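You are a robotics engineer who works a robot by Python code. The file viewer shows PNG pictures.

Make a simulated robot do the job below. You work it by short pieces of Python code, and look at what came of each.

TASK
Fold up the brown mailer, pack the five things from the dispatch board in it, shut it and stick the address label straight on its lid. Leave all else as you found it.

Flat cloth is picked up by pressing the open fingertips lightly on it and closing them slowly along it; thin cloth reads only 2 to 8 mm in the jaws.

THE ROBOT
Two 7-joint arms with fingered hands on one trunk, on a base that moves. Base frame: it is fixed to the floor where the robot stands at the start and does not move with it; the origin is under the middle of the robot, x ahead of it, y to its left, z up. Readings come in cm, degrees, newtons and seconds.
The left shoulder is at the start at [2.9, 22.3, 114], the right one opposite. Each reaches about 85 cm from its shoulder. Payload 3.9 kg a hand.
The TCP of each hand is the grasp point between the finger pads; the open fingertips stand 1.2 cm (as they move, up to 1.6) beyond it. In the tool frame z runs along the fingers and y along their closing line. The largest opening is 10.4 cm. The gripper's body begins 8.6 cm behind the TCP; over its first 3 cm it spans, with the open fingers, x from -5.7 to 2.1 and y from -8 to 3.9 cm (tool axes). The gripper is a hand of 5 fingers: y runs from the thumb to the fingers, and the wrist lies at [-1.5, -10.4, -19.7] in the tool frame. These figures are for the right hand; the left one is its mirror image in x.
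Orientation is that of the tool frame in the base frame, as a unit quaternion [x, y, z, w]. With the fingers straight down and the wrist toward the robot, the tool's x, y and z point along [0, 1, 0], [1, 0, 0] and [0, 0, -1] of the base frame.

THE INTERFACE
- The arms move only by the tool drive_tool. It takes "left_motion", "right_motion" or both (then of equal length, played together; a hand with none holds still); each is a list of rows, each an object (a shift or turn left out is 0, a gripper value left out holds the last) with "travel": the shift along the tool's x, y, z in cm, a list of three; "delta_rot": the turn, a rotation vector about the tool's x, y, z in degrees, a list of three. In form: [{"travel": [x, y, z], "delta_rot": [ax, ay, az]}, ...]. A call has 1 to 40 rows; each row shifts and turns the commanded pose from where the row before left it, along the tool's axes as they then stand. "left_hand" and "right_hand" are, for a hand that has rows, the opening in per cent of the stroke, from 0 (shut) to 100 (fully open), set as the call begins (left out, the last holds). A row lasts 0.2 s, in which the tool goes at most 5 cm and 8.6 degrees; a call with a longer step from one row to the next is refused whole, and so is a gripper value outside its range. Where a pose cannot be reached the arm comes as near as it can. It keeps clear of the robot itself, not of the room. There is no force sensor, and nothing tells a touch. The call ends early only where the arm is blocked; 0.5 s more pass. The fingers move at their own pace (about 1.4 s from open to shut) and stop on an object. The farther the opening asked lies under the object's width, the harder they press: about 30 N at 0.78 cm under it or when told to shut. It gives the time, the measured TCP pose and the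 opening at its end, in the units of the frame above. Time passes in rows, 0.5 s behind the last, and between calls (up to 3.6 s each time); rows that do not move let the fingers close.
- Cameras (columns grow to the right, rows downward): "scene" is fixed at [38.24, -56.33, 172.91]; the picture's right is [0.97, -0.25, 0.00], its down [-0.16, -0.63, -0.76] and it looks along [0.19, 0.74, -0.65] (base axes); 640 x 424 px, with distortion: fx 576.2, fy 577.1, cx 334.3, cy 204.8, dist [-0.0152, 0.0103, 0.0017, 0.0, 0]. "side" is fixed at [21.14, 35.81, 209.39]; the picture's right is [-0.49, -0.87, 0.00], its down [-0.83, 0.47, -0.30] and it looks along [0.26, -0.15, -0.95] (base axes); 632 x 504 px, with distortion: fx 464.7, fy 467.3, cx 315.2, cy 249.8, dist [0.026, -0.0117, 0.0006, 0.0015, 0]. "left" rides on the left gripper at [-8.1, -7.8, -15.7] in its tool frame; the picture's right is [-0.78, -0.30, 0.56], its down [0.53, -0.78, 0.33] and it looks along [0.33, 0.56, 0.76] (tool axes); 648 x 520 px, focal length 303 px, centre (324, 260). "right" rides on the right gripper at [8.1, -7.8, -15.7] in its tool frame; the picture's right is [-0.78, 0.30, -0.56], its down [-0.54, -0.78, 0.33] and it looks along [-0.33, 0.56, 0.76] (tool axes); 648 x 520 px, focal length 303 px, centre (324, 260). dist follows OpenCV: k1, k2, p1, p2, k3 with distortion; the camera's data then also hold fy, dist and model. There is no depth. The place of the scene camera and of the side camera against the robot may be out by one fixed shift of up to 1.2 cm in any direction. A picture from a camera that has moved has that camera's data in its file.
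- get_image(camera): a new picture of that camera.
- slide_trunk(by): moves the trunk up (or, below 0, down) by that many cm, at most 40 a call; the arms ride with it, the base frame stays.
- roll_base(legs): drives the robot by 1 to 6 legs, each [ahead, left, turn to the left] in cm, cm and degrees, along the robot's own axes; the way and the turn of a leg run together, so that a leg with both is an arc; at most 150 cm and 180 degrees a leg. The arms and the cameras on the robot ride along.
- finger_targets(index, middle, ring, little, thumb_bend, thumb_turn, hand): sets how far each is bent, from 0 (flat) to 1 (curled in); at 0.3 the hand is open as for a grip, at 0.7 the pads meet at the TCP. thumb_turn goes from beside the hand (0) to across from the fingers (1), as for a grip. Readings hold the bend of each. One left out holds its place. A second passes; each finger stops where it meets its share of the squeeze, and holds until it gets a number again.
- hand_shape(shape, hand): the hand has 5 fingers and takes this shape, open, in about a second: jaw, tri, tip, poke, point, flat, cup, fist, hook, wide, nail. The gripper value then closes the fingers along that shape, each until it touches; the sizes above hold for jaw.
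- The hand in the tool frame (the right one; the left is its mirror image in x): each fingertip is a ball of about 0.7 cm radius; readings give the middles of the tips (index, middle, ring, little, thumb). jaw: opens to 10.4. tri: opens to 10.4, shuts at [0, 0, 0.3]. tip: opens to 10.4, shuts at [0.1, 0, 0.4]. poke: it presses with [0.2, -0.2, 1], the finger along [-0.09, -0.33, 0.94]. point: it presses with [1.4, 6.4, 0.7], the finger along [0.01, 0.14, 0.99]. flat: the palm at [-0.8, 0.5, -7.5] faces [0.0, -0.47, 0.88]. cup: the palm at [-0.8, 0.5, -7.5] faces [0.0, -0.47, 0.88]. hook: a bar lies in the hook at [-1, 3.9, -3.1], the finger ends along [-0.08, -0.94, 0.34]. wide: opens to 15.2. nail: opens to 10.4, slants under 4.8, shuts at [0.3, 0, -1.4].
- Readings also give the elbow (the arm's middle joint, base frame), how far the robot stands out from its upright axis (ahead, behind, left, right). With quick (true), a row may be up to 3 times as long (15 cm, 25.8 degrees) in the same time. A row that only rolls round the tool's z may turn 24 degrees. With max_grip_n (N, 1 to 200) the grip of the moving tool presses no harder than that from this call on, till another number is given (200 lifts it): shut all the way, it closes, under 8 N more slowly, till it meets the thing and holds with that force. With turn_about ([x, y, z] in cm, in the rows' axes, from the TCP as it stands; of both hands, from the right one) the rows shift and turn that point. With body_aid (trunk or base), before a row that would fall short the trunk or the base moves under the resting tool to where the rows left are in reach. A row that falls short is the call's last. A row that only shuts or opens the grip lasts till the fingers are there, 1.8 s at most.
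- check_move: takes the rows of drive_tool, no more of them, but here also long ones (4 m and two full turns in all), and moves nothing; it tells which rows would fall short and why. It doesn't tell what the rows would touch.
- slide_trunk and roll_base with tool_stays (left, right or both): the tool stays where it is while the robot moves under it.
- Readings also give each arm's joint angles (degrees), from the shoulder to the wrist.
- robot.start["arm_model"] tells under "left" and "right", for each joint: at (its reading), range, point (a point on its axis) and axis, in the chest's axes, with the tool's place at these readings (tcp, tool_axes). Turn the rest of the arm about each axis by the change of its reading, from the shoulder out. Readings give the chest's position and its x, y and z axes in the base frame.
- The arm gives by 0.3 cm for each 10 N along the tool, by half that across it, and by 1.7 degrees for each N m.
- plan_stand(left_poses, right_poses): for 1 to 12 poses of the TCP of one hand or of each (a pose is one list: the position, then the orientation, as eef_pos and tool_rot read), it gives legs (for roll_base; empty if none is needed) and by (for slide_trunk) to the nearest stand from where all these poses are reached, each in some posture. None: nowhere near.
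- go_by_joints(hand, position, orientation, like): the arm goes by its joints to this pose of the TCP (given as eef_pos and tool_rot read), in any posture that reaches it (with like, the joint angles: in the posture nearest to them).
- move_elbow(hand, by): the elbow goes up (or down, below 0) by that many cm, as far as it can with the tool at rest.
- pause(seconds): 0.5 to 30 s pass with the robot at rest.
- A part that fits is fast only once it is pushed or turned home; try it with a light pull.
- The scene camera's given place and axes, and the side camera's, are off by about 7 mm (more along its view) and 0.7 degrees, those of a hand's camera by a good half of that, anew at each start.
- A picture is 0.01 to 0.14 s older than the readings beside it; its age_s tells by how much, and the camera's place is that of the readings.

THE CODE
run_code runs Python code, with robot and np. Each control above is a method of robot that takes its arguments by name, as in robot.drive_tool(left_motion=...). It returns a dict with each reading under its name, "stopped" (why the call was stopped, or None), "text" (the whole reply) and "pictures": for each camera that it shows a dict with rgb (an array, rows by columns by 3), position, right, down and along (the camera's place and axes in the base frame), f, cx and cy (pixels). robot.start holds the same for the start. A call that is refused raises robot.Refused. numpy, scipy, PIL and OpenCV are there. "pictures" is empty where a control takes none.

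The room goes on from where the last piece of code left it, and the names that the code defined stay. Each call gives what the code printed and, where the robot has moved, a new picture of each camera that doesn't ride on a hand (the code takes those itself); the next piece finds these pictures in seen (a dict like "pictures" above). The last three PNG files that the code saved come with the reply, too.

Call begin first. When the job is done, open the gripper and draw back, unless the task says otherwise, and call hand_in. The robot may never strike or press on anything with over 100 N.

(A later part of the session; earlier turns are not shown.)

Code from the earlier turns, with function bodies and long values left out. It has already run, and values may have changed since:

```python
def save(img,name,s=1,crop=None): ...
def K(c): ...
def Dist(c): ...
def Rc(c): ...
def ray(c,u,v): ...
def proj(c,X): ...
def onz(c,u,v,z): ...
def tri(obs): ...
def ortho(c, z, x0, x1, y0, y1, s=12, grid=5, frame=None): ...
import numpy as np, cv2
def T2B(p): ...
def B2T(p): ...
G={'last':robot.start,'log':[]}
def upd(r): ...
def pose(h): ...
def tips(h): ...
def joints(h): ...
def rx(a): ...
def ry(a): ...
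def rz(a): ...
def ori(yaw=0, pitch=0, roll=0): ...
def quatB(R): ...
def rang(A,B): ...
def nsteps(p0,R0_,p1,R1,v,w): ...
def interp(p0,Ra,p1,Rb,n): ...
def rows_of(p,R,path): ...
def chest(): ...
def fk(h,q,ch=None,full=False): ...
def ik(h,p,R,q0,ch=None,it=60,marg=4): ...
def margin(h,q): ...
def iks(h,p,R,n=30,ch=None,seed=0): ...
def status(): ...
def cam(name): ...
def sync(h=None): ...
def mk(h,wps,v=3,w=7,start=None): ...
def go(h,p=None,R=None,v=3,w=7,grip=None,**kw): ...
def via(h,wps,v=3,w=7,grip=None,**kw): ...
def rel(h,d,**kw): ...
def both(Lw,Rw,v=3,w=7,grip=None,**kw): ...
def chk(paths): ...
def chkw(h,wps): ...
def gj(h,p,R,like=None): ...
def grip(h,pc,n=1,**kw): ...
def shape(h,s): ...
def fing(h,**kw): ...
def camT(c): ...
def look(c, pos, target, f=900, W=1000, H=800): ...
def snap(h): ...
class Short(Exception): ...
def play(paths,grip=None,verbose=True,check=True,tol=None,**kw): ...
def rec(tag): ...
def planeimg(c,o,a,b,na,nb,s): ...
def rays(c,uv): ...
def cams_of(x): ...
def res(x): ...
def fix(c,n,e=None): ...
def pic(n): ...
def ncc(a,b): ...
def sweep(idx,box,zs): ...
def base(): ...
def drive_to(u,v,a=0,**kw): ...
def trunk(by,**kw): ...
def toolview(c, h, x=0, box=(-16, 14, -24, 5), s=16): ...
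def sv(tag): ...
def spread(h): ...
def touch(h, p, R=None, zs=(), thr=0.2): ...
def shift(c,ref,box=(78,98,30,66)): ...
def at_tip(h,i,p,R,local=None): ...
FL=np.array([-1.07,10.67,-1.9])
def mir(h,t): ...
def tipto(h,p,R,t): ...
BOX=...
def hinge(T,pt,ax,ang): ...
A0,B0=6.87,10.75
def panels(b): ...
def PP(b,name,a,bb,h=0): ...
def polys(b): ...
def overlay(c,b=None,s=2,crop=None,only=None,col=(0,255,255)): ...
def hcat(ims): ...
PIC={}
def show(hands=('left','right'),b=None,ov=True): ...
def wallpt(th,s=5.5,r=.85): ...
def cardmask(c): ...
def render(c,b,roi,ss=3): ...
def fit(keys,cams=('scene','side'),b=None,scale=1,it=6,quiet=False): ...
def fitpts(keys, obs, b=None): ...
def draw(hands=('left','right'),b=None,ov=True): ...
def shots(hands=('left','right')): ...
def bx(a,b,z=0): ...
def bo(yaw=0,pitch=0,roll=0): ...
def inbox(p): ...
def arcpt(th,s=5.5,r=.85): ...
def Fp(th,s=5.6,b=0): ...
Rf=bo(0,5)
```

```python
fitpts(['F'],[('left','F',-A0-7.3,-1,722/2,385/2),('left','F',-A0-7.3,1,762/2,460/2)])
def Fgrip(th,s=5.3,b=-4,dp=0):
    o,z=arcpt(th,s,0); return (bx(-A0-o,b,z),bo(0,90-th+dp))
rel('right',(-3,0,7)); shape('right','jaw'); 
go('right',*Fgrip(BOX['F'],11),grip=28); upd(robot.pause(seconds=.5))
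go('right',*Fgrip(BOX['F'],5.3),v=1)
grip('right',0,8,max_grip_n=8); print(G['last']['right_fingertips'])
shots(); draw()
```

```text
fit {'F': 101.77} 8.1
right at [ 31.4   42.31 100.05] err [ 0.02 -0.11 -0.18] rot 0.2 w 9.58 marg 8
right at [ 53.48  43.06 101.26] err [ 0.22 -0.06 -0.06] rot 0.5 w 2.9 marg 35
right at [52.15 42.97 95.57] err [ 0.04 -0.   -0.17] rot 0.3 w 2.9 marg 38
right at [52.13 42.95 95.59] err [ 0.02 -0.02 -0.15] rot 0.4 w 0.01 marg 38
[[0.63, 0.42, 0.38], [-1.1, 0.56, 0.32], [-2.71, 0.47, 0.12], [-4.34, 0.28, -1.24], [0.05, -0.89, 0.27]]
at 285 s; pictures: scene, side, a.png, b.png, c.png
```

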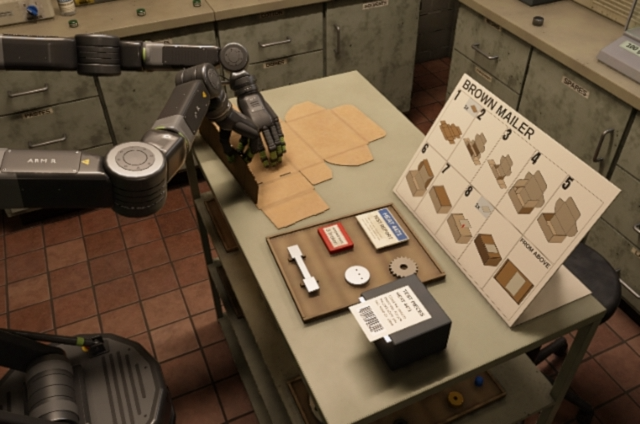

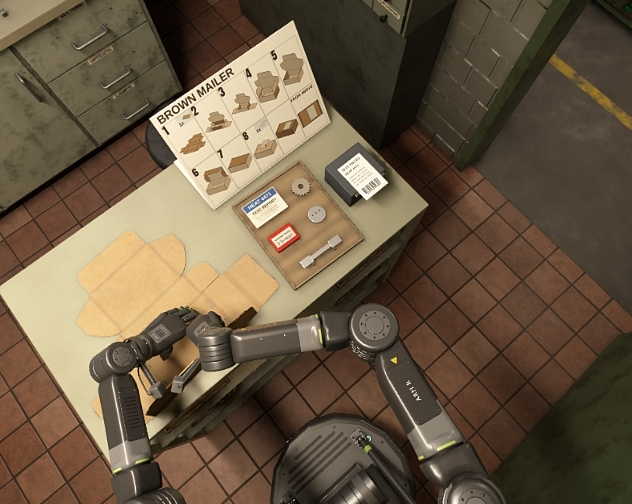

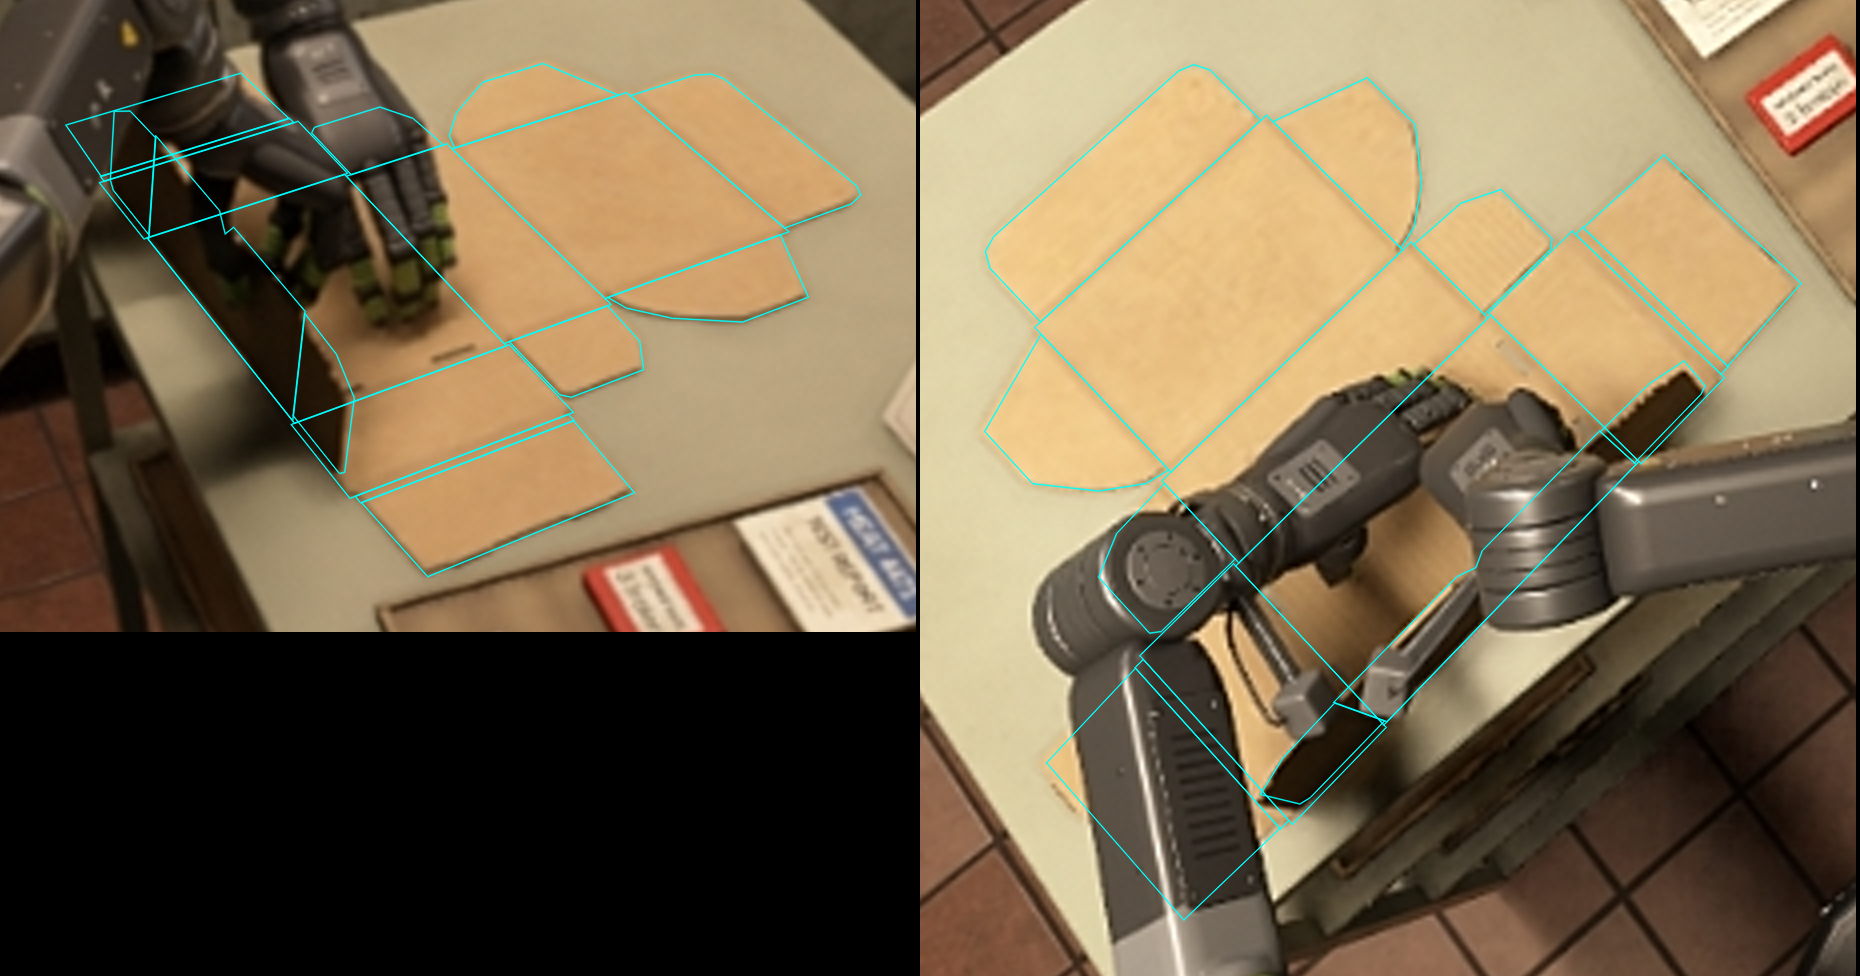

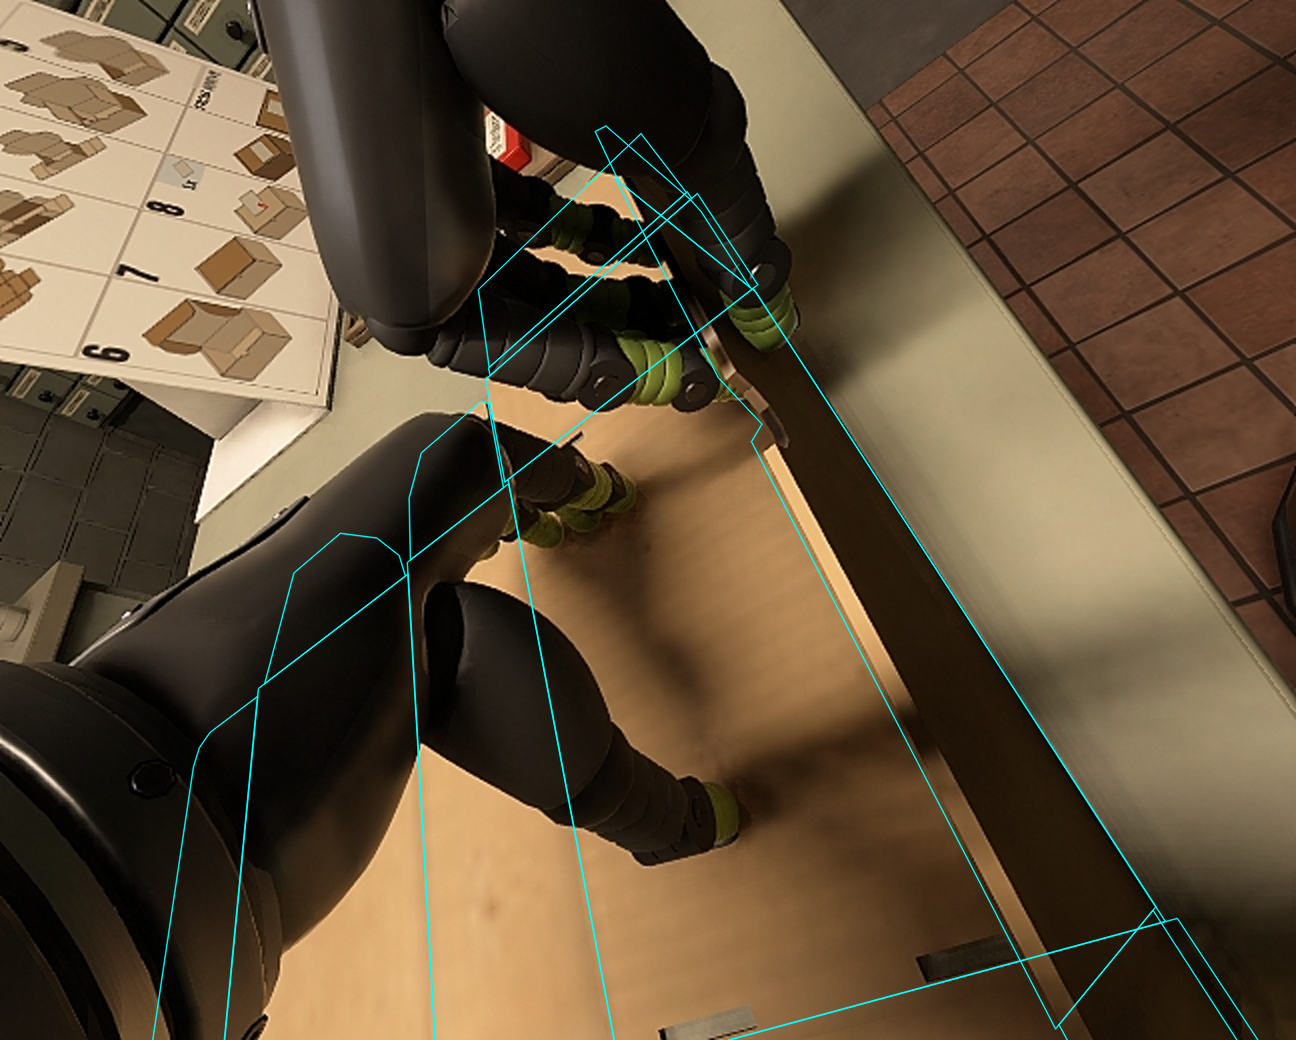

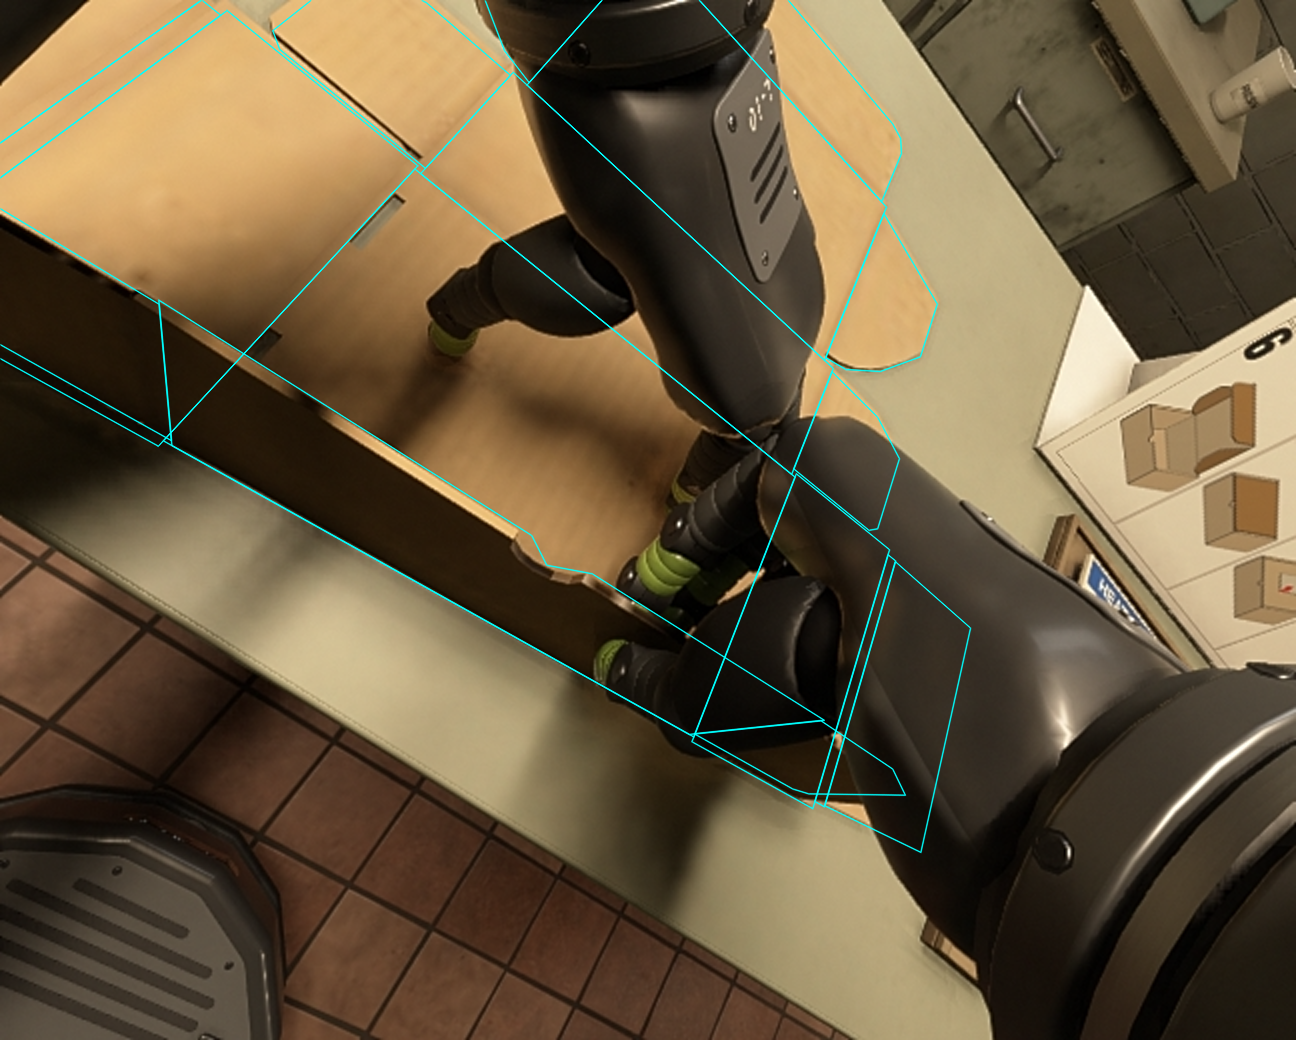

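```python
via('right',[Fgrip(t) for t in(95,85,75,68,62)],v=1,w=5)
print(G['last']['right_fingertips']); PIC['left']=pic('left'); BOX['F']=62; a1=overlay(PIC['left'],None,1,None,['F','eFR'])
via('right',[Fgrip(t) for t in(70,80,90)],v=1,w=5)
grip('right',28,5); upd(robot.pause(seconds=1))
shots(); BOX['F']=90; draw(); save(a1,'a.png')
```

```text
right at [48.69 42.51 95.13] err [ 0.12 -0.03 -0.1 ] rot 0.2 w 0.01 marg 33
[[0.6, 0.54, 0.38], [-1.13, 0.51, 0.33], [-2.83, 0.47, -0.01], [-4.2, 0.39, -1.16], [0.05, -0.89, 0.27]]
right at [51.   42.81 95.62] err [-0.03 -0.03 -0.23] rot 0.3 w 0.01 marg 41
right at [51.08 42.85 95.71] err [ 0.05  0.01 -0.14] rot 0.2 w 2.89 marg 41
at 294 s; pictures: scene, side, b.png, c.png, a.png
```

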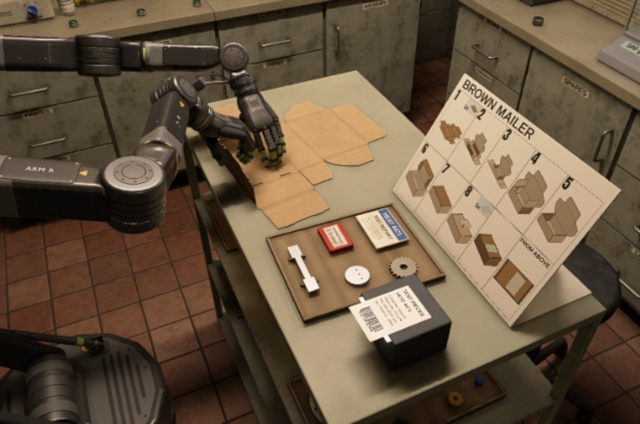

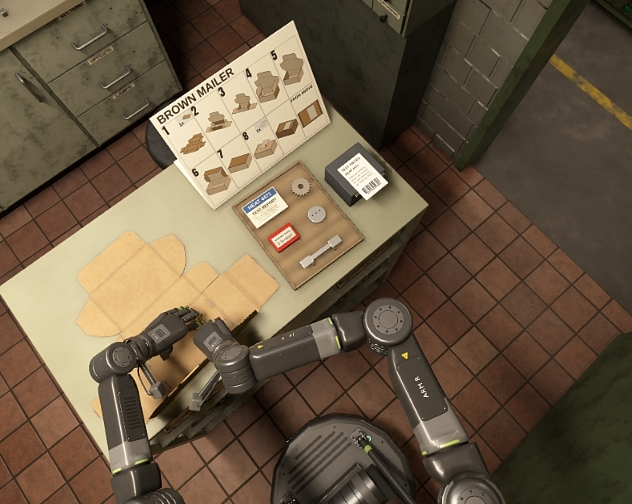

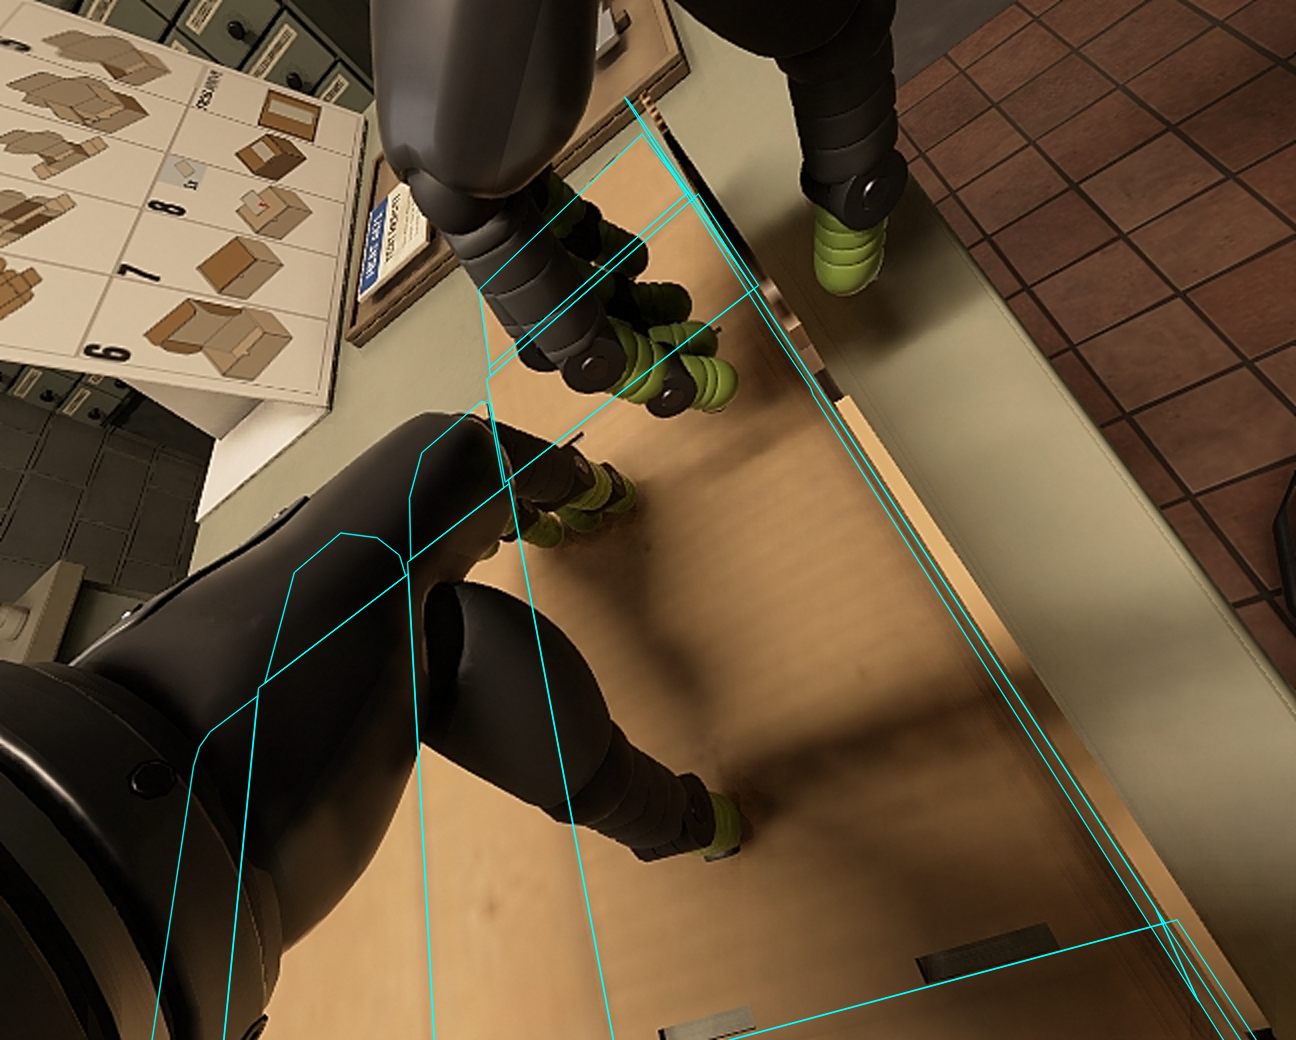

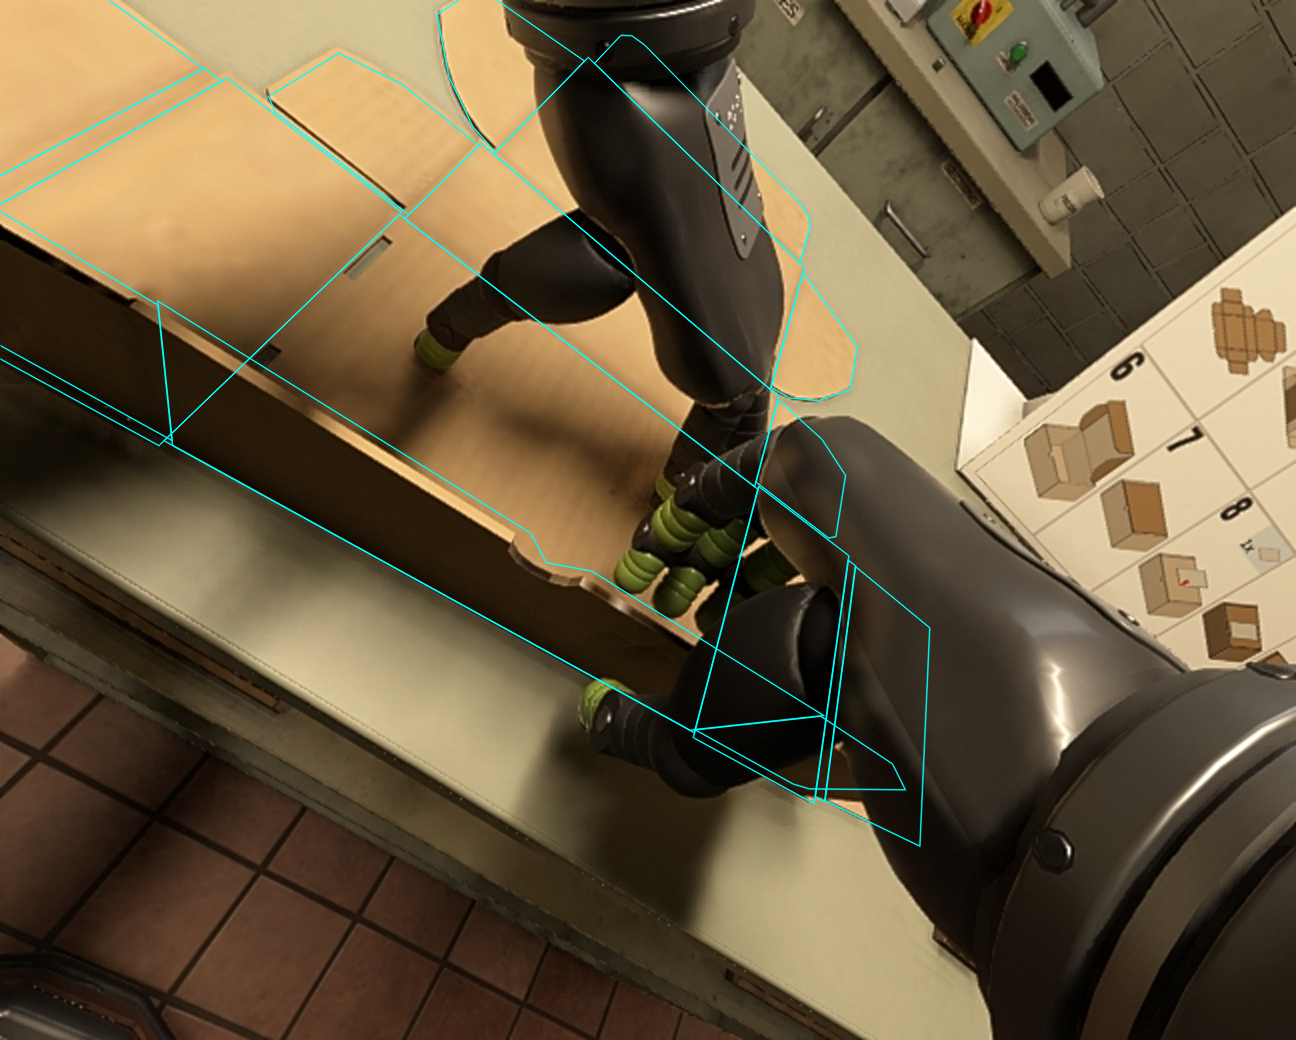

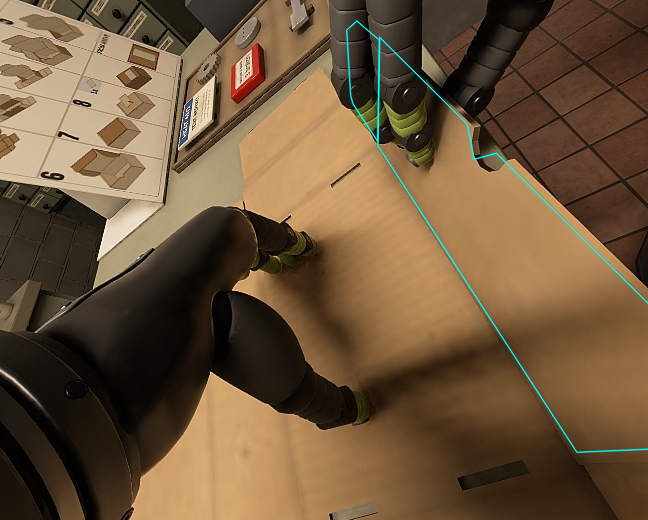

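```python
BOX['F']=87
rel('right',(0,0,7),v=1.5)
go('right',bx(-14,-17,13),bo(45,0))
shape('right','point'); upd(robot.pause(seconds=1)); print(G['last']['right_fingertips'])
PT=np.array(G['last']['right_fingertips'][0])
def earpt(fb,side,th,s=5.0,z=3.8,r=.85):
    # fb=-1 front, +1 back ; side=+1 left, -1 right
    t=np.radians(th); o=s*np.cos(t)+r*np.sin(t); i=s*np.sin(t)-r*np.cos(t)
    return bx(fb*(A0-i),side*(10.5+o),z)
Rp=bo(55,10)
via('right',[(tipto('right',bx(-10.5,-15.5,10),Rp,PT),Rp),(tipto('right',bx(-10.5,-15.5,3.8),Rp,PT),Rp)],v=1.5)
via('right',[(tipto('right',earpt(-1,-1,t),Rp,PT),Rp) for t in(0,20,40,60,80,100,112,122)],v=.8)
print(inbox(tips('right')),inbox(earpt(-1,-1,122)))
shots(); BOX['eFR']=118; draw()
```

```text
right at [ 51.11  42.92 102.86] err [0.07 0.08 0.01] rot 0.3 w 2.89 marg 36
right at [ 45.52  28.89 103.61] err [-0.02 -0.18  0.06] rot 0.4 w 2.89 marg 42
[[1.39, 6.27, 0.01], [-0.89, -0.67, -5.7], [-2.49, -1.03, -6.29], [-3.65, -0.9, -6.69], [1.81, 2.88, -2.74]]
right at [47.13 24.91 93.16] err [-0.04  0.03 -0.11] rot 0.2 w 0.0 marg 53
right at [54.64 32.74 92.99] err [ 0.07 -0.03 -0.28] rot 0.2 w 0.0 marg 60
[[ -2.1   -8.62   3.53]
 [ -4.75 -16.34   7.93]
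 [ -3.7  -17.64   8.45]
 [ -2.72 -18.26   8.87]
 [ -4.64 -11.5    5.64]] [-2.18 -8.57  3.8 ]
at 311 s; pictures: scene, side, a.png, b.png, c.png
```

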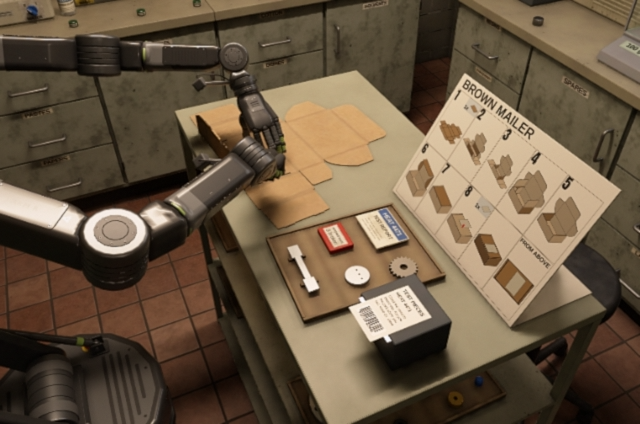

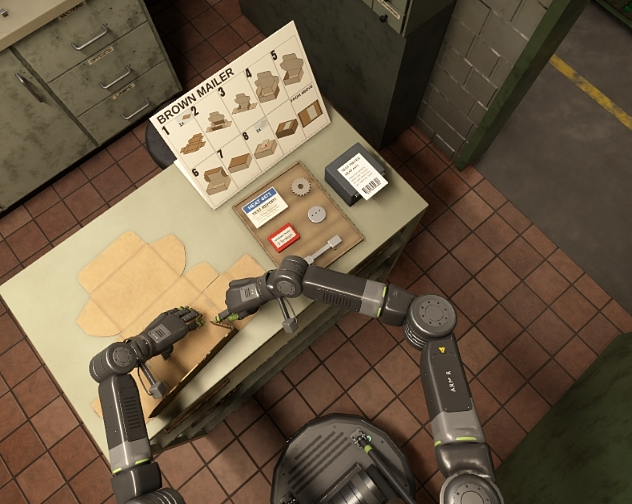

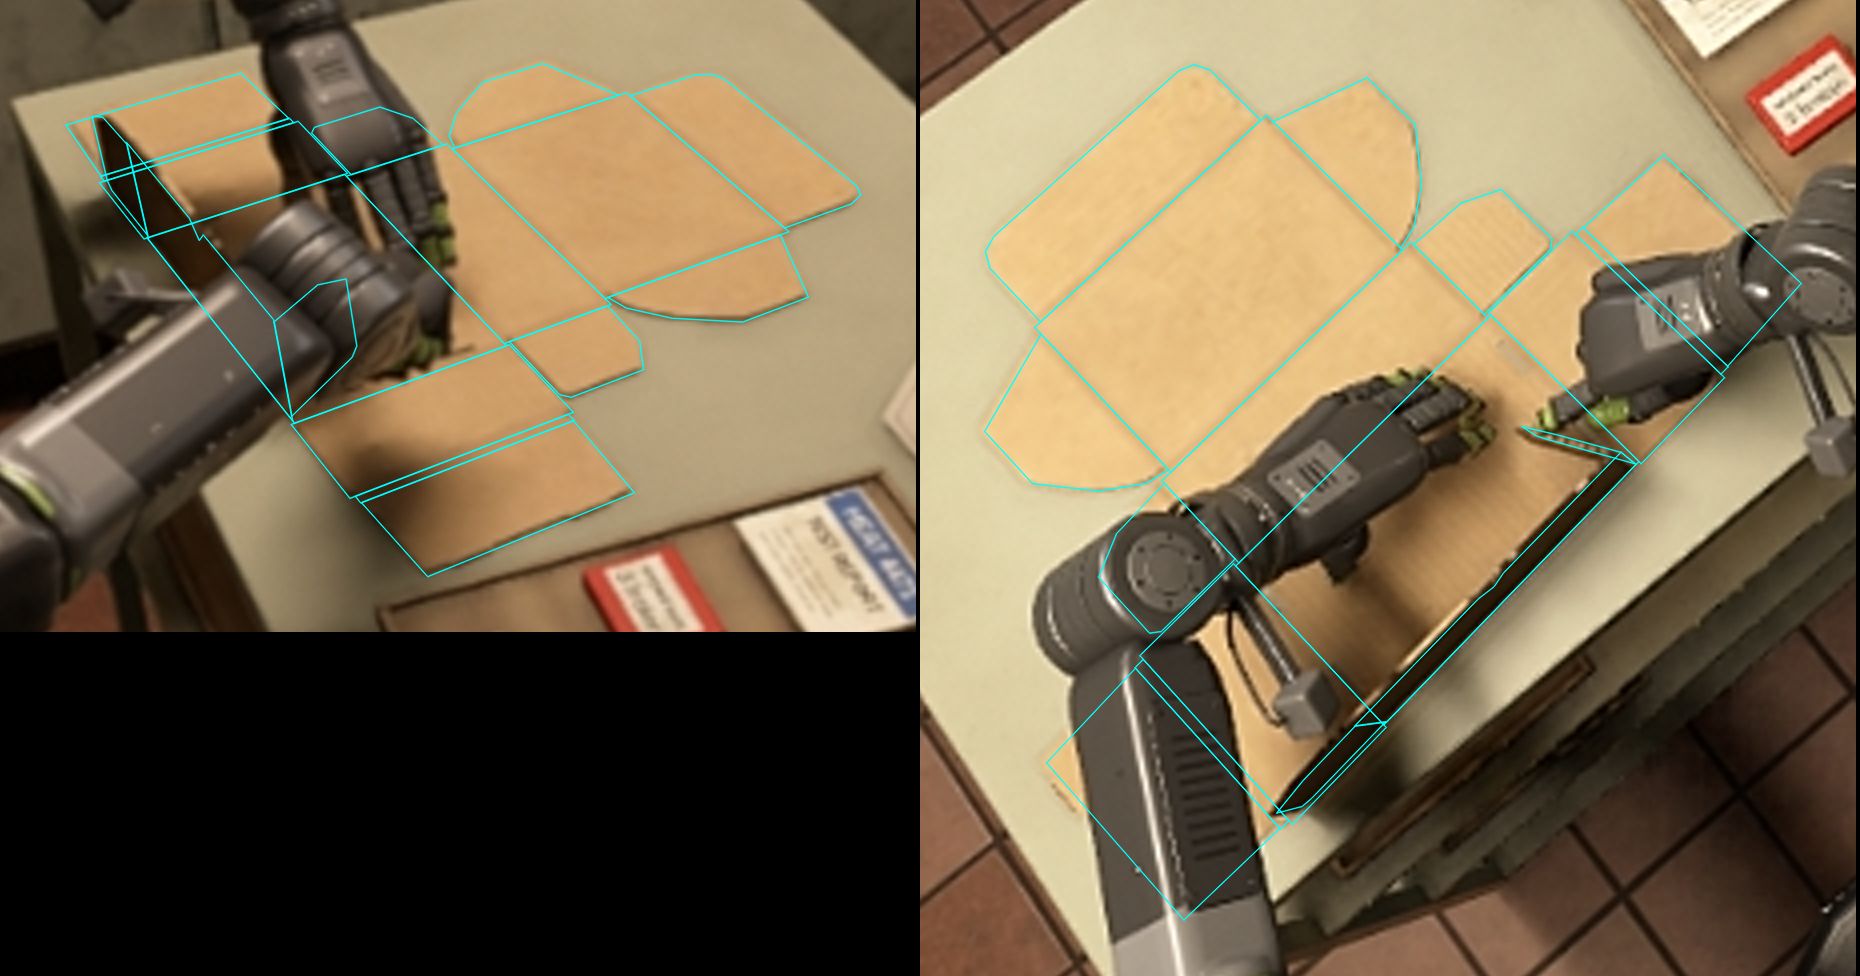

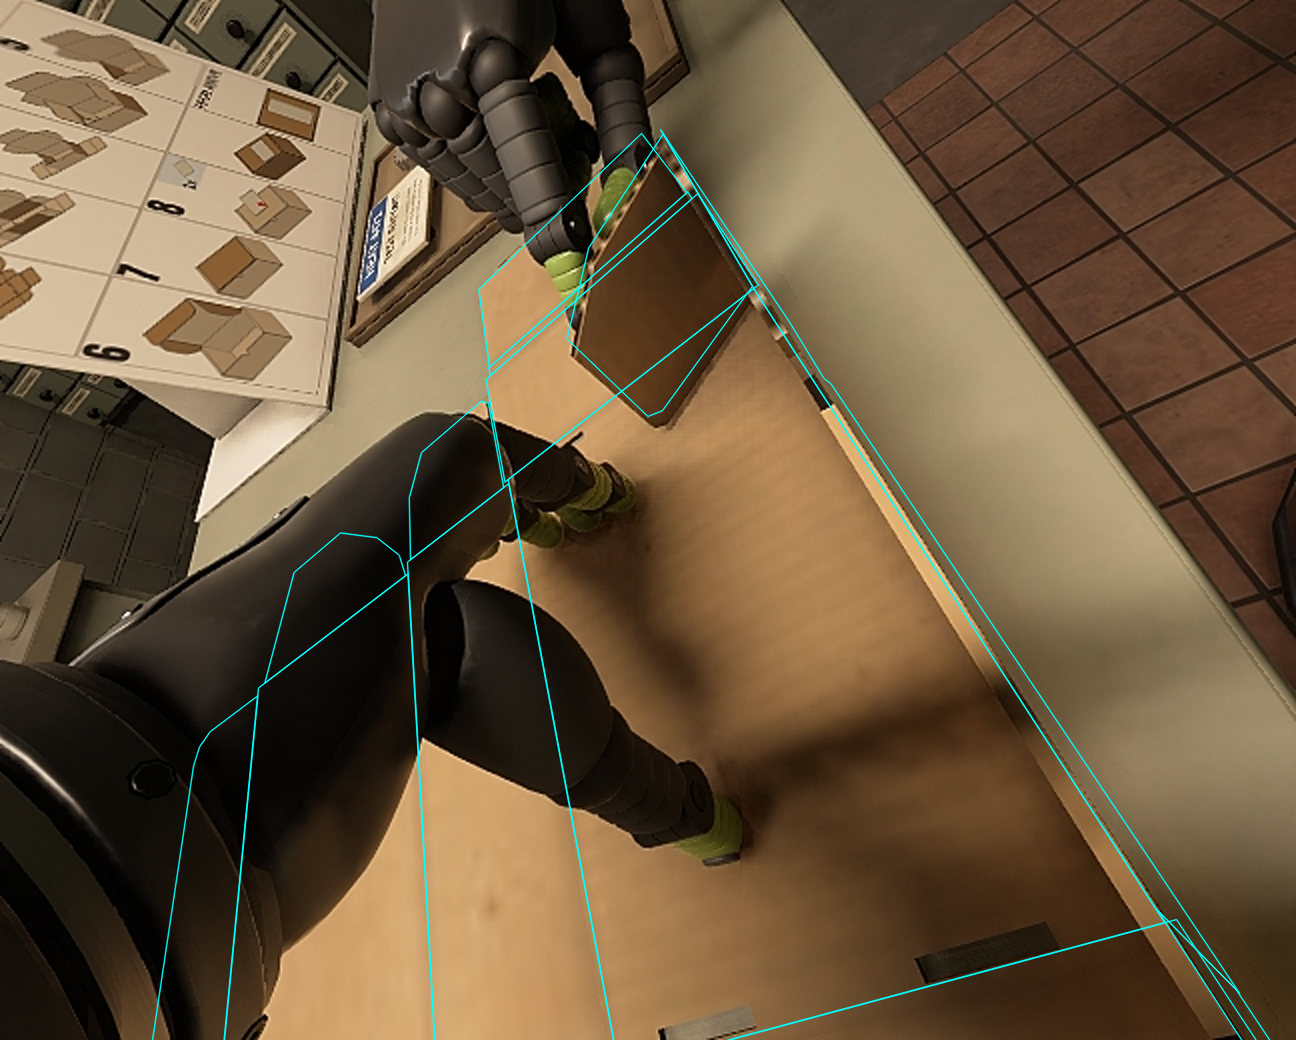

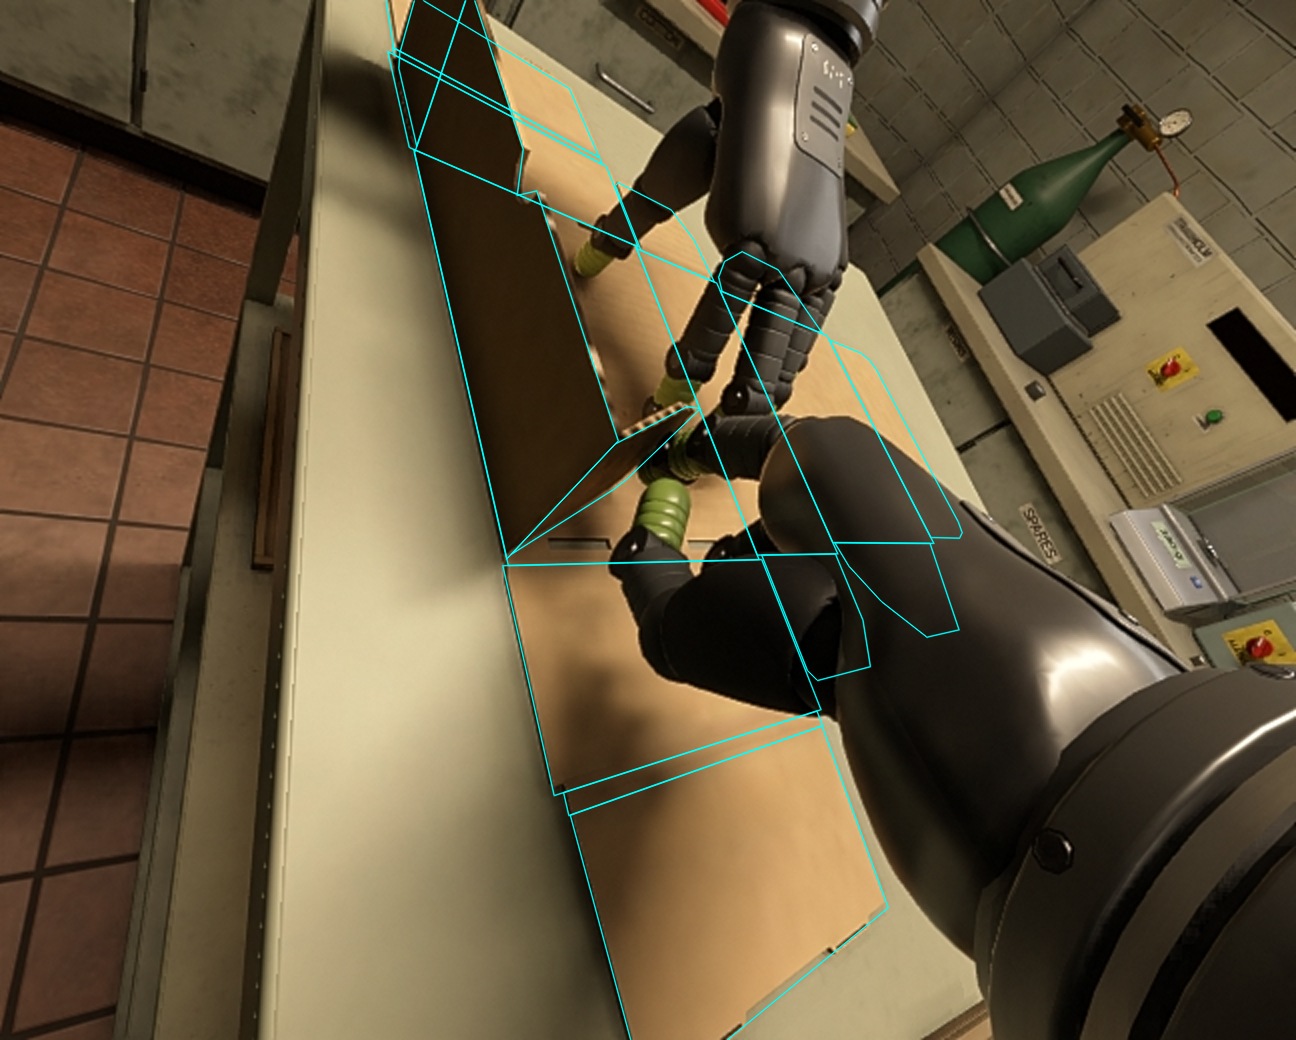

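```python
src=r'''
def autocrop(c,b=None,m=15):
    b=BOX if b is None else b
    X=np.vstack(list(polys(b).values())); X=X[(X-c['position'])@c['along']>1]; uv=proj(c,X); H,W=c['rgb'].shape[:2]
    return [int(np.clip(uv[:,0].min()-m,0,W-20)),int(np.clip(uv[:,1].min()-m,0,H-20)),int(np.clip(uv[:,0].max()+m,20,W)),int(np.clip(uv[:,1].max()+m,20,H))]
LAY={}
def view(names=('scene','side'),only=None,H=620,f='a.png',ov=True):
    ims=[];x=0;LAY[f]=[]
    for n in names:
        c=PIC[n]; cr=autocrop(c); s=H/(cr[3]-cr[1]); s=min(s,900/(cr[2]-cr[0]))
        im=cv2.resize(c['rgb'][cr[1]:cr[3],cr[0]:cr[2]],None,fx=s,fy=s,interpolation=cv2.INTER_CUBIC)
        if ov:
            for k,X in polys(BOX).items():
                if only and k not in only: continue
                if ((X-c['position'])@c['along']).min()<1: continue
                uv=(proj(c,X)-cr[:2]+.5)*s-.5
                cv2.polylines(im,[np.round(uv*16).astype(np.int32)],True,(0,255,255),1,cv2.LINE_AA,4)
        LAY[f].append((n,x,x+im.shape[1],cr,s)); x+=im.shape[1]+4; ims.append(im)
    save(hcat(ims),f)
def px(x,y,f='a.png'):
    for n,x0,x1,cr,s in LAY[f]:
        if x0<=x<=x1: return n,(x-x0+.5)/s-.5+cr[0],(y+.5)/s-.5+cr[1]
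def fitpx(keys,obs,f='a.png'):
    o=[]
    for pn,a,b,x,y in obs:
        n,u,v=px(x,y,f); o.append((n,pn,a,b,u,v))
    fitpts(keys,o)
def tripx(*xy,f='a.png'):
    o=[]
    for x,y in xy:
        n,u,v=px(x,y,f); o.append((PIC[n],u,v))
    return tri(o)
'''
open('lib8.py','w').write(src); exec(src)
via('right',[(tipto('right',earpt(-1,-1,t),Rp,PT),Rp) for t in(110,95)]+[(tipto('right',bx(-3,-15,4),Rp,PT),Rp),(tipto('right',bx(-3,-15,12),Rp,PT),Rp)],v=1.2)
upd(robot.pause(seconds=1))
shots(); BOX['eFR']=90; BOX['F']=88; view(('side','left','right'),['F','eFR'])
```

```text
right at [ 54.56  26.24 101.39] err [ 0.01 -0.05 -0.08] rot 0.2 w 9.6 marg 57
at 316 s; pictures: scene, side, a.png
```

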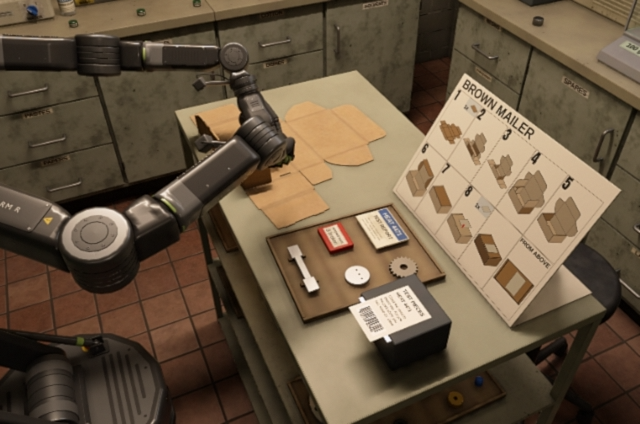

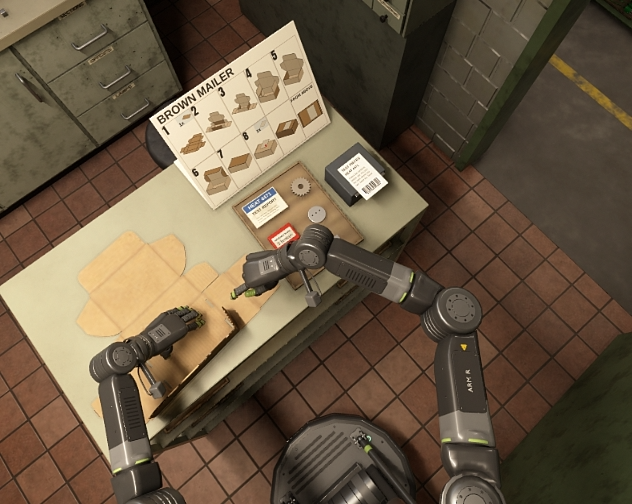

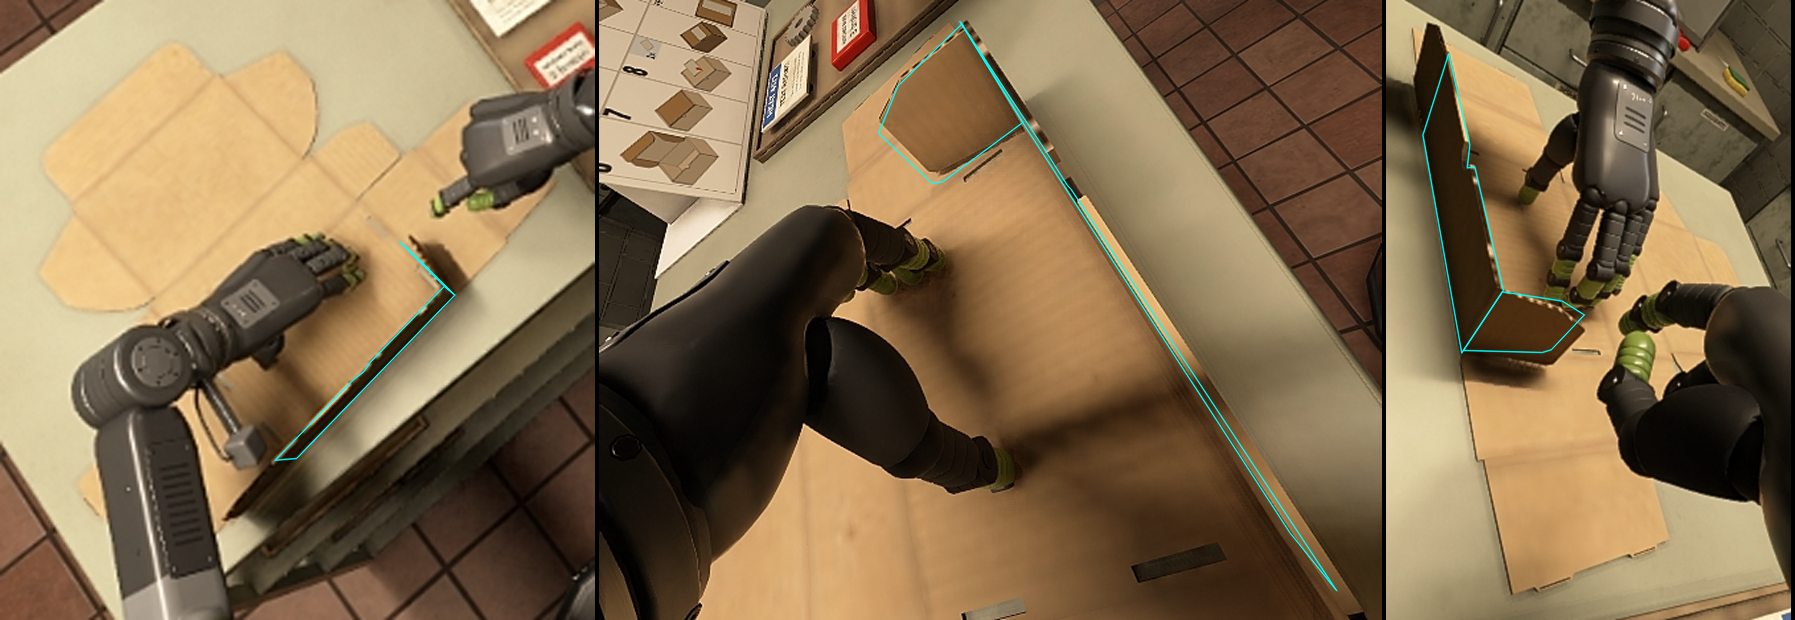

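```python
via('right',[(tipto('right',bx(-2.5,-14,3.8),Rp,PT),Rp)],v=1.5)
via('right',[(tipto('right',earpt(-1,-1,t),Rp,PT),Rp) for t in(85,100,115,130)],v=.8)
via('right',[(tipto('right',earpt(-1,-1,t),Rp,PT),Rp) for t in(110,95)]+[(tipto('right',bx(-3,-15,4),Rp,PT),Rp),(tipto('right',bx(-3,-15,13),Rp,PT),Rp)],v=1.2)
shots(); BOX['eFR']=88; view(('side','left','right'),['F','eFR'],f='b.png')
via('left',[(bx(2,0.3,11),None),(bx(-6,22,14),bo(-55,10))],v=2)
shape('left','point'); shape('right','jaw')
via('right',[(bx(2,-0.3,12),bo(90,0)),(bx(2,-0.3,3),None)],v=2); go('right',bx(2,-0.3,0.85),None,v=.6)
Rq=bo(-55,10)
via('left',[(tipto('left',bx(-10.5,15.5,11),Rq,PT),Rq),(tipto('left',bx(-10.5,15.5,3.8),Rq,PT),Rq)],v=1.5)
print(G['last']['left_fingertips'])
via('left',[(tipto('left',earpt(-1,1,t),Rq,PT),Rq) for t in(0,20,40,60,80,100,115,129)],v=.8)
via('left',[(tipto('left',earpt(-1,1,t),Rq,PT),Rq) for t in(110,95)]+[(tipto('left',bx(-3,15,4),Rq,PT),Rq),(tipto('left',bx(-3,15,13),Rq,PT),Rq)],v=1.2)
shots(); BOX['eFL']=88; fit(['u','v','yaw']); view(('side','left','right'),['F','eFR','eFL','base'])
```

```text
right at [54.83 27.36 92.94] err [-0.09  0.02 -0.33] rot 0.2 w 9.6 marg 58
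right at [54.05 33.4  93.2 ] err [-0.14  0.04 -0.07] rot 0.3 w 9.6 marg 60
right at [ 54.6   26.56 102.46] err [ 0.05  0.27 -0.01] rot 0.2 w 9.6 marg 57
left at [ 48.62  68.84 104.53] err [-0.11  0.09 -0.02] rot 0.2 w 10.27 marg 46
Traceback (most recent call last):
  File "code42", line 8, in <module>
    via('right',[(bx(2,-0.3,12),bo(90,0)),(bx(2,-0.3,3),None)],v=2); go('right',bx(2,-0.3,0.85),None,v=.6)
    ~~~^^^^^^^^^^^^^^^^^^^^^^^^^^^^^^^^^^^^^^^^^^^^^^^^^^^^^^^^^^^^
Short: right hand would fall short: row 10, 11, 15 (row 10: joint 4 at its end (1 is at the shoulder); short by 1.8 cm and 3.0 degrees; the last pose is in reach with the trunk moved by -15.0 cm; with body_aid the robot looks for a place from which the rows are in reach)
right fingertips at the last pose, as now bent (base frame): [[47.3, 63.2, 93.1], [49.0, 63.4, 93.0], [50.5, 63.9, 93.3], [52.1, 64.0, 95.0], [51.4, 52.3, 93.2]]
at 334 s; pictures: scene, side, b.png
```

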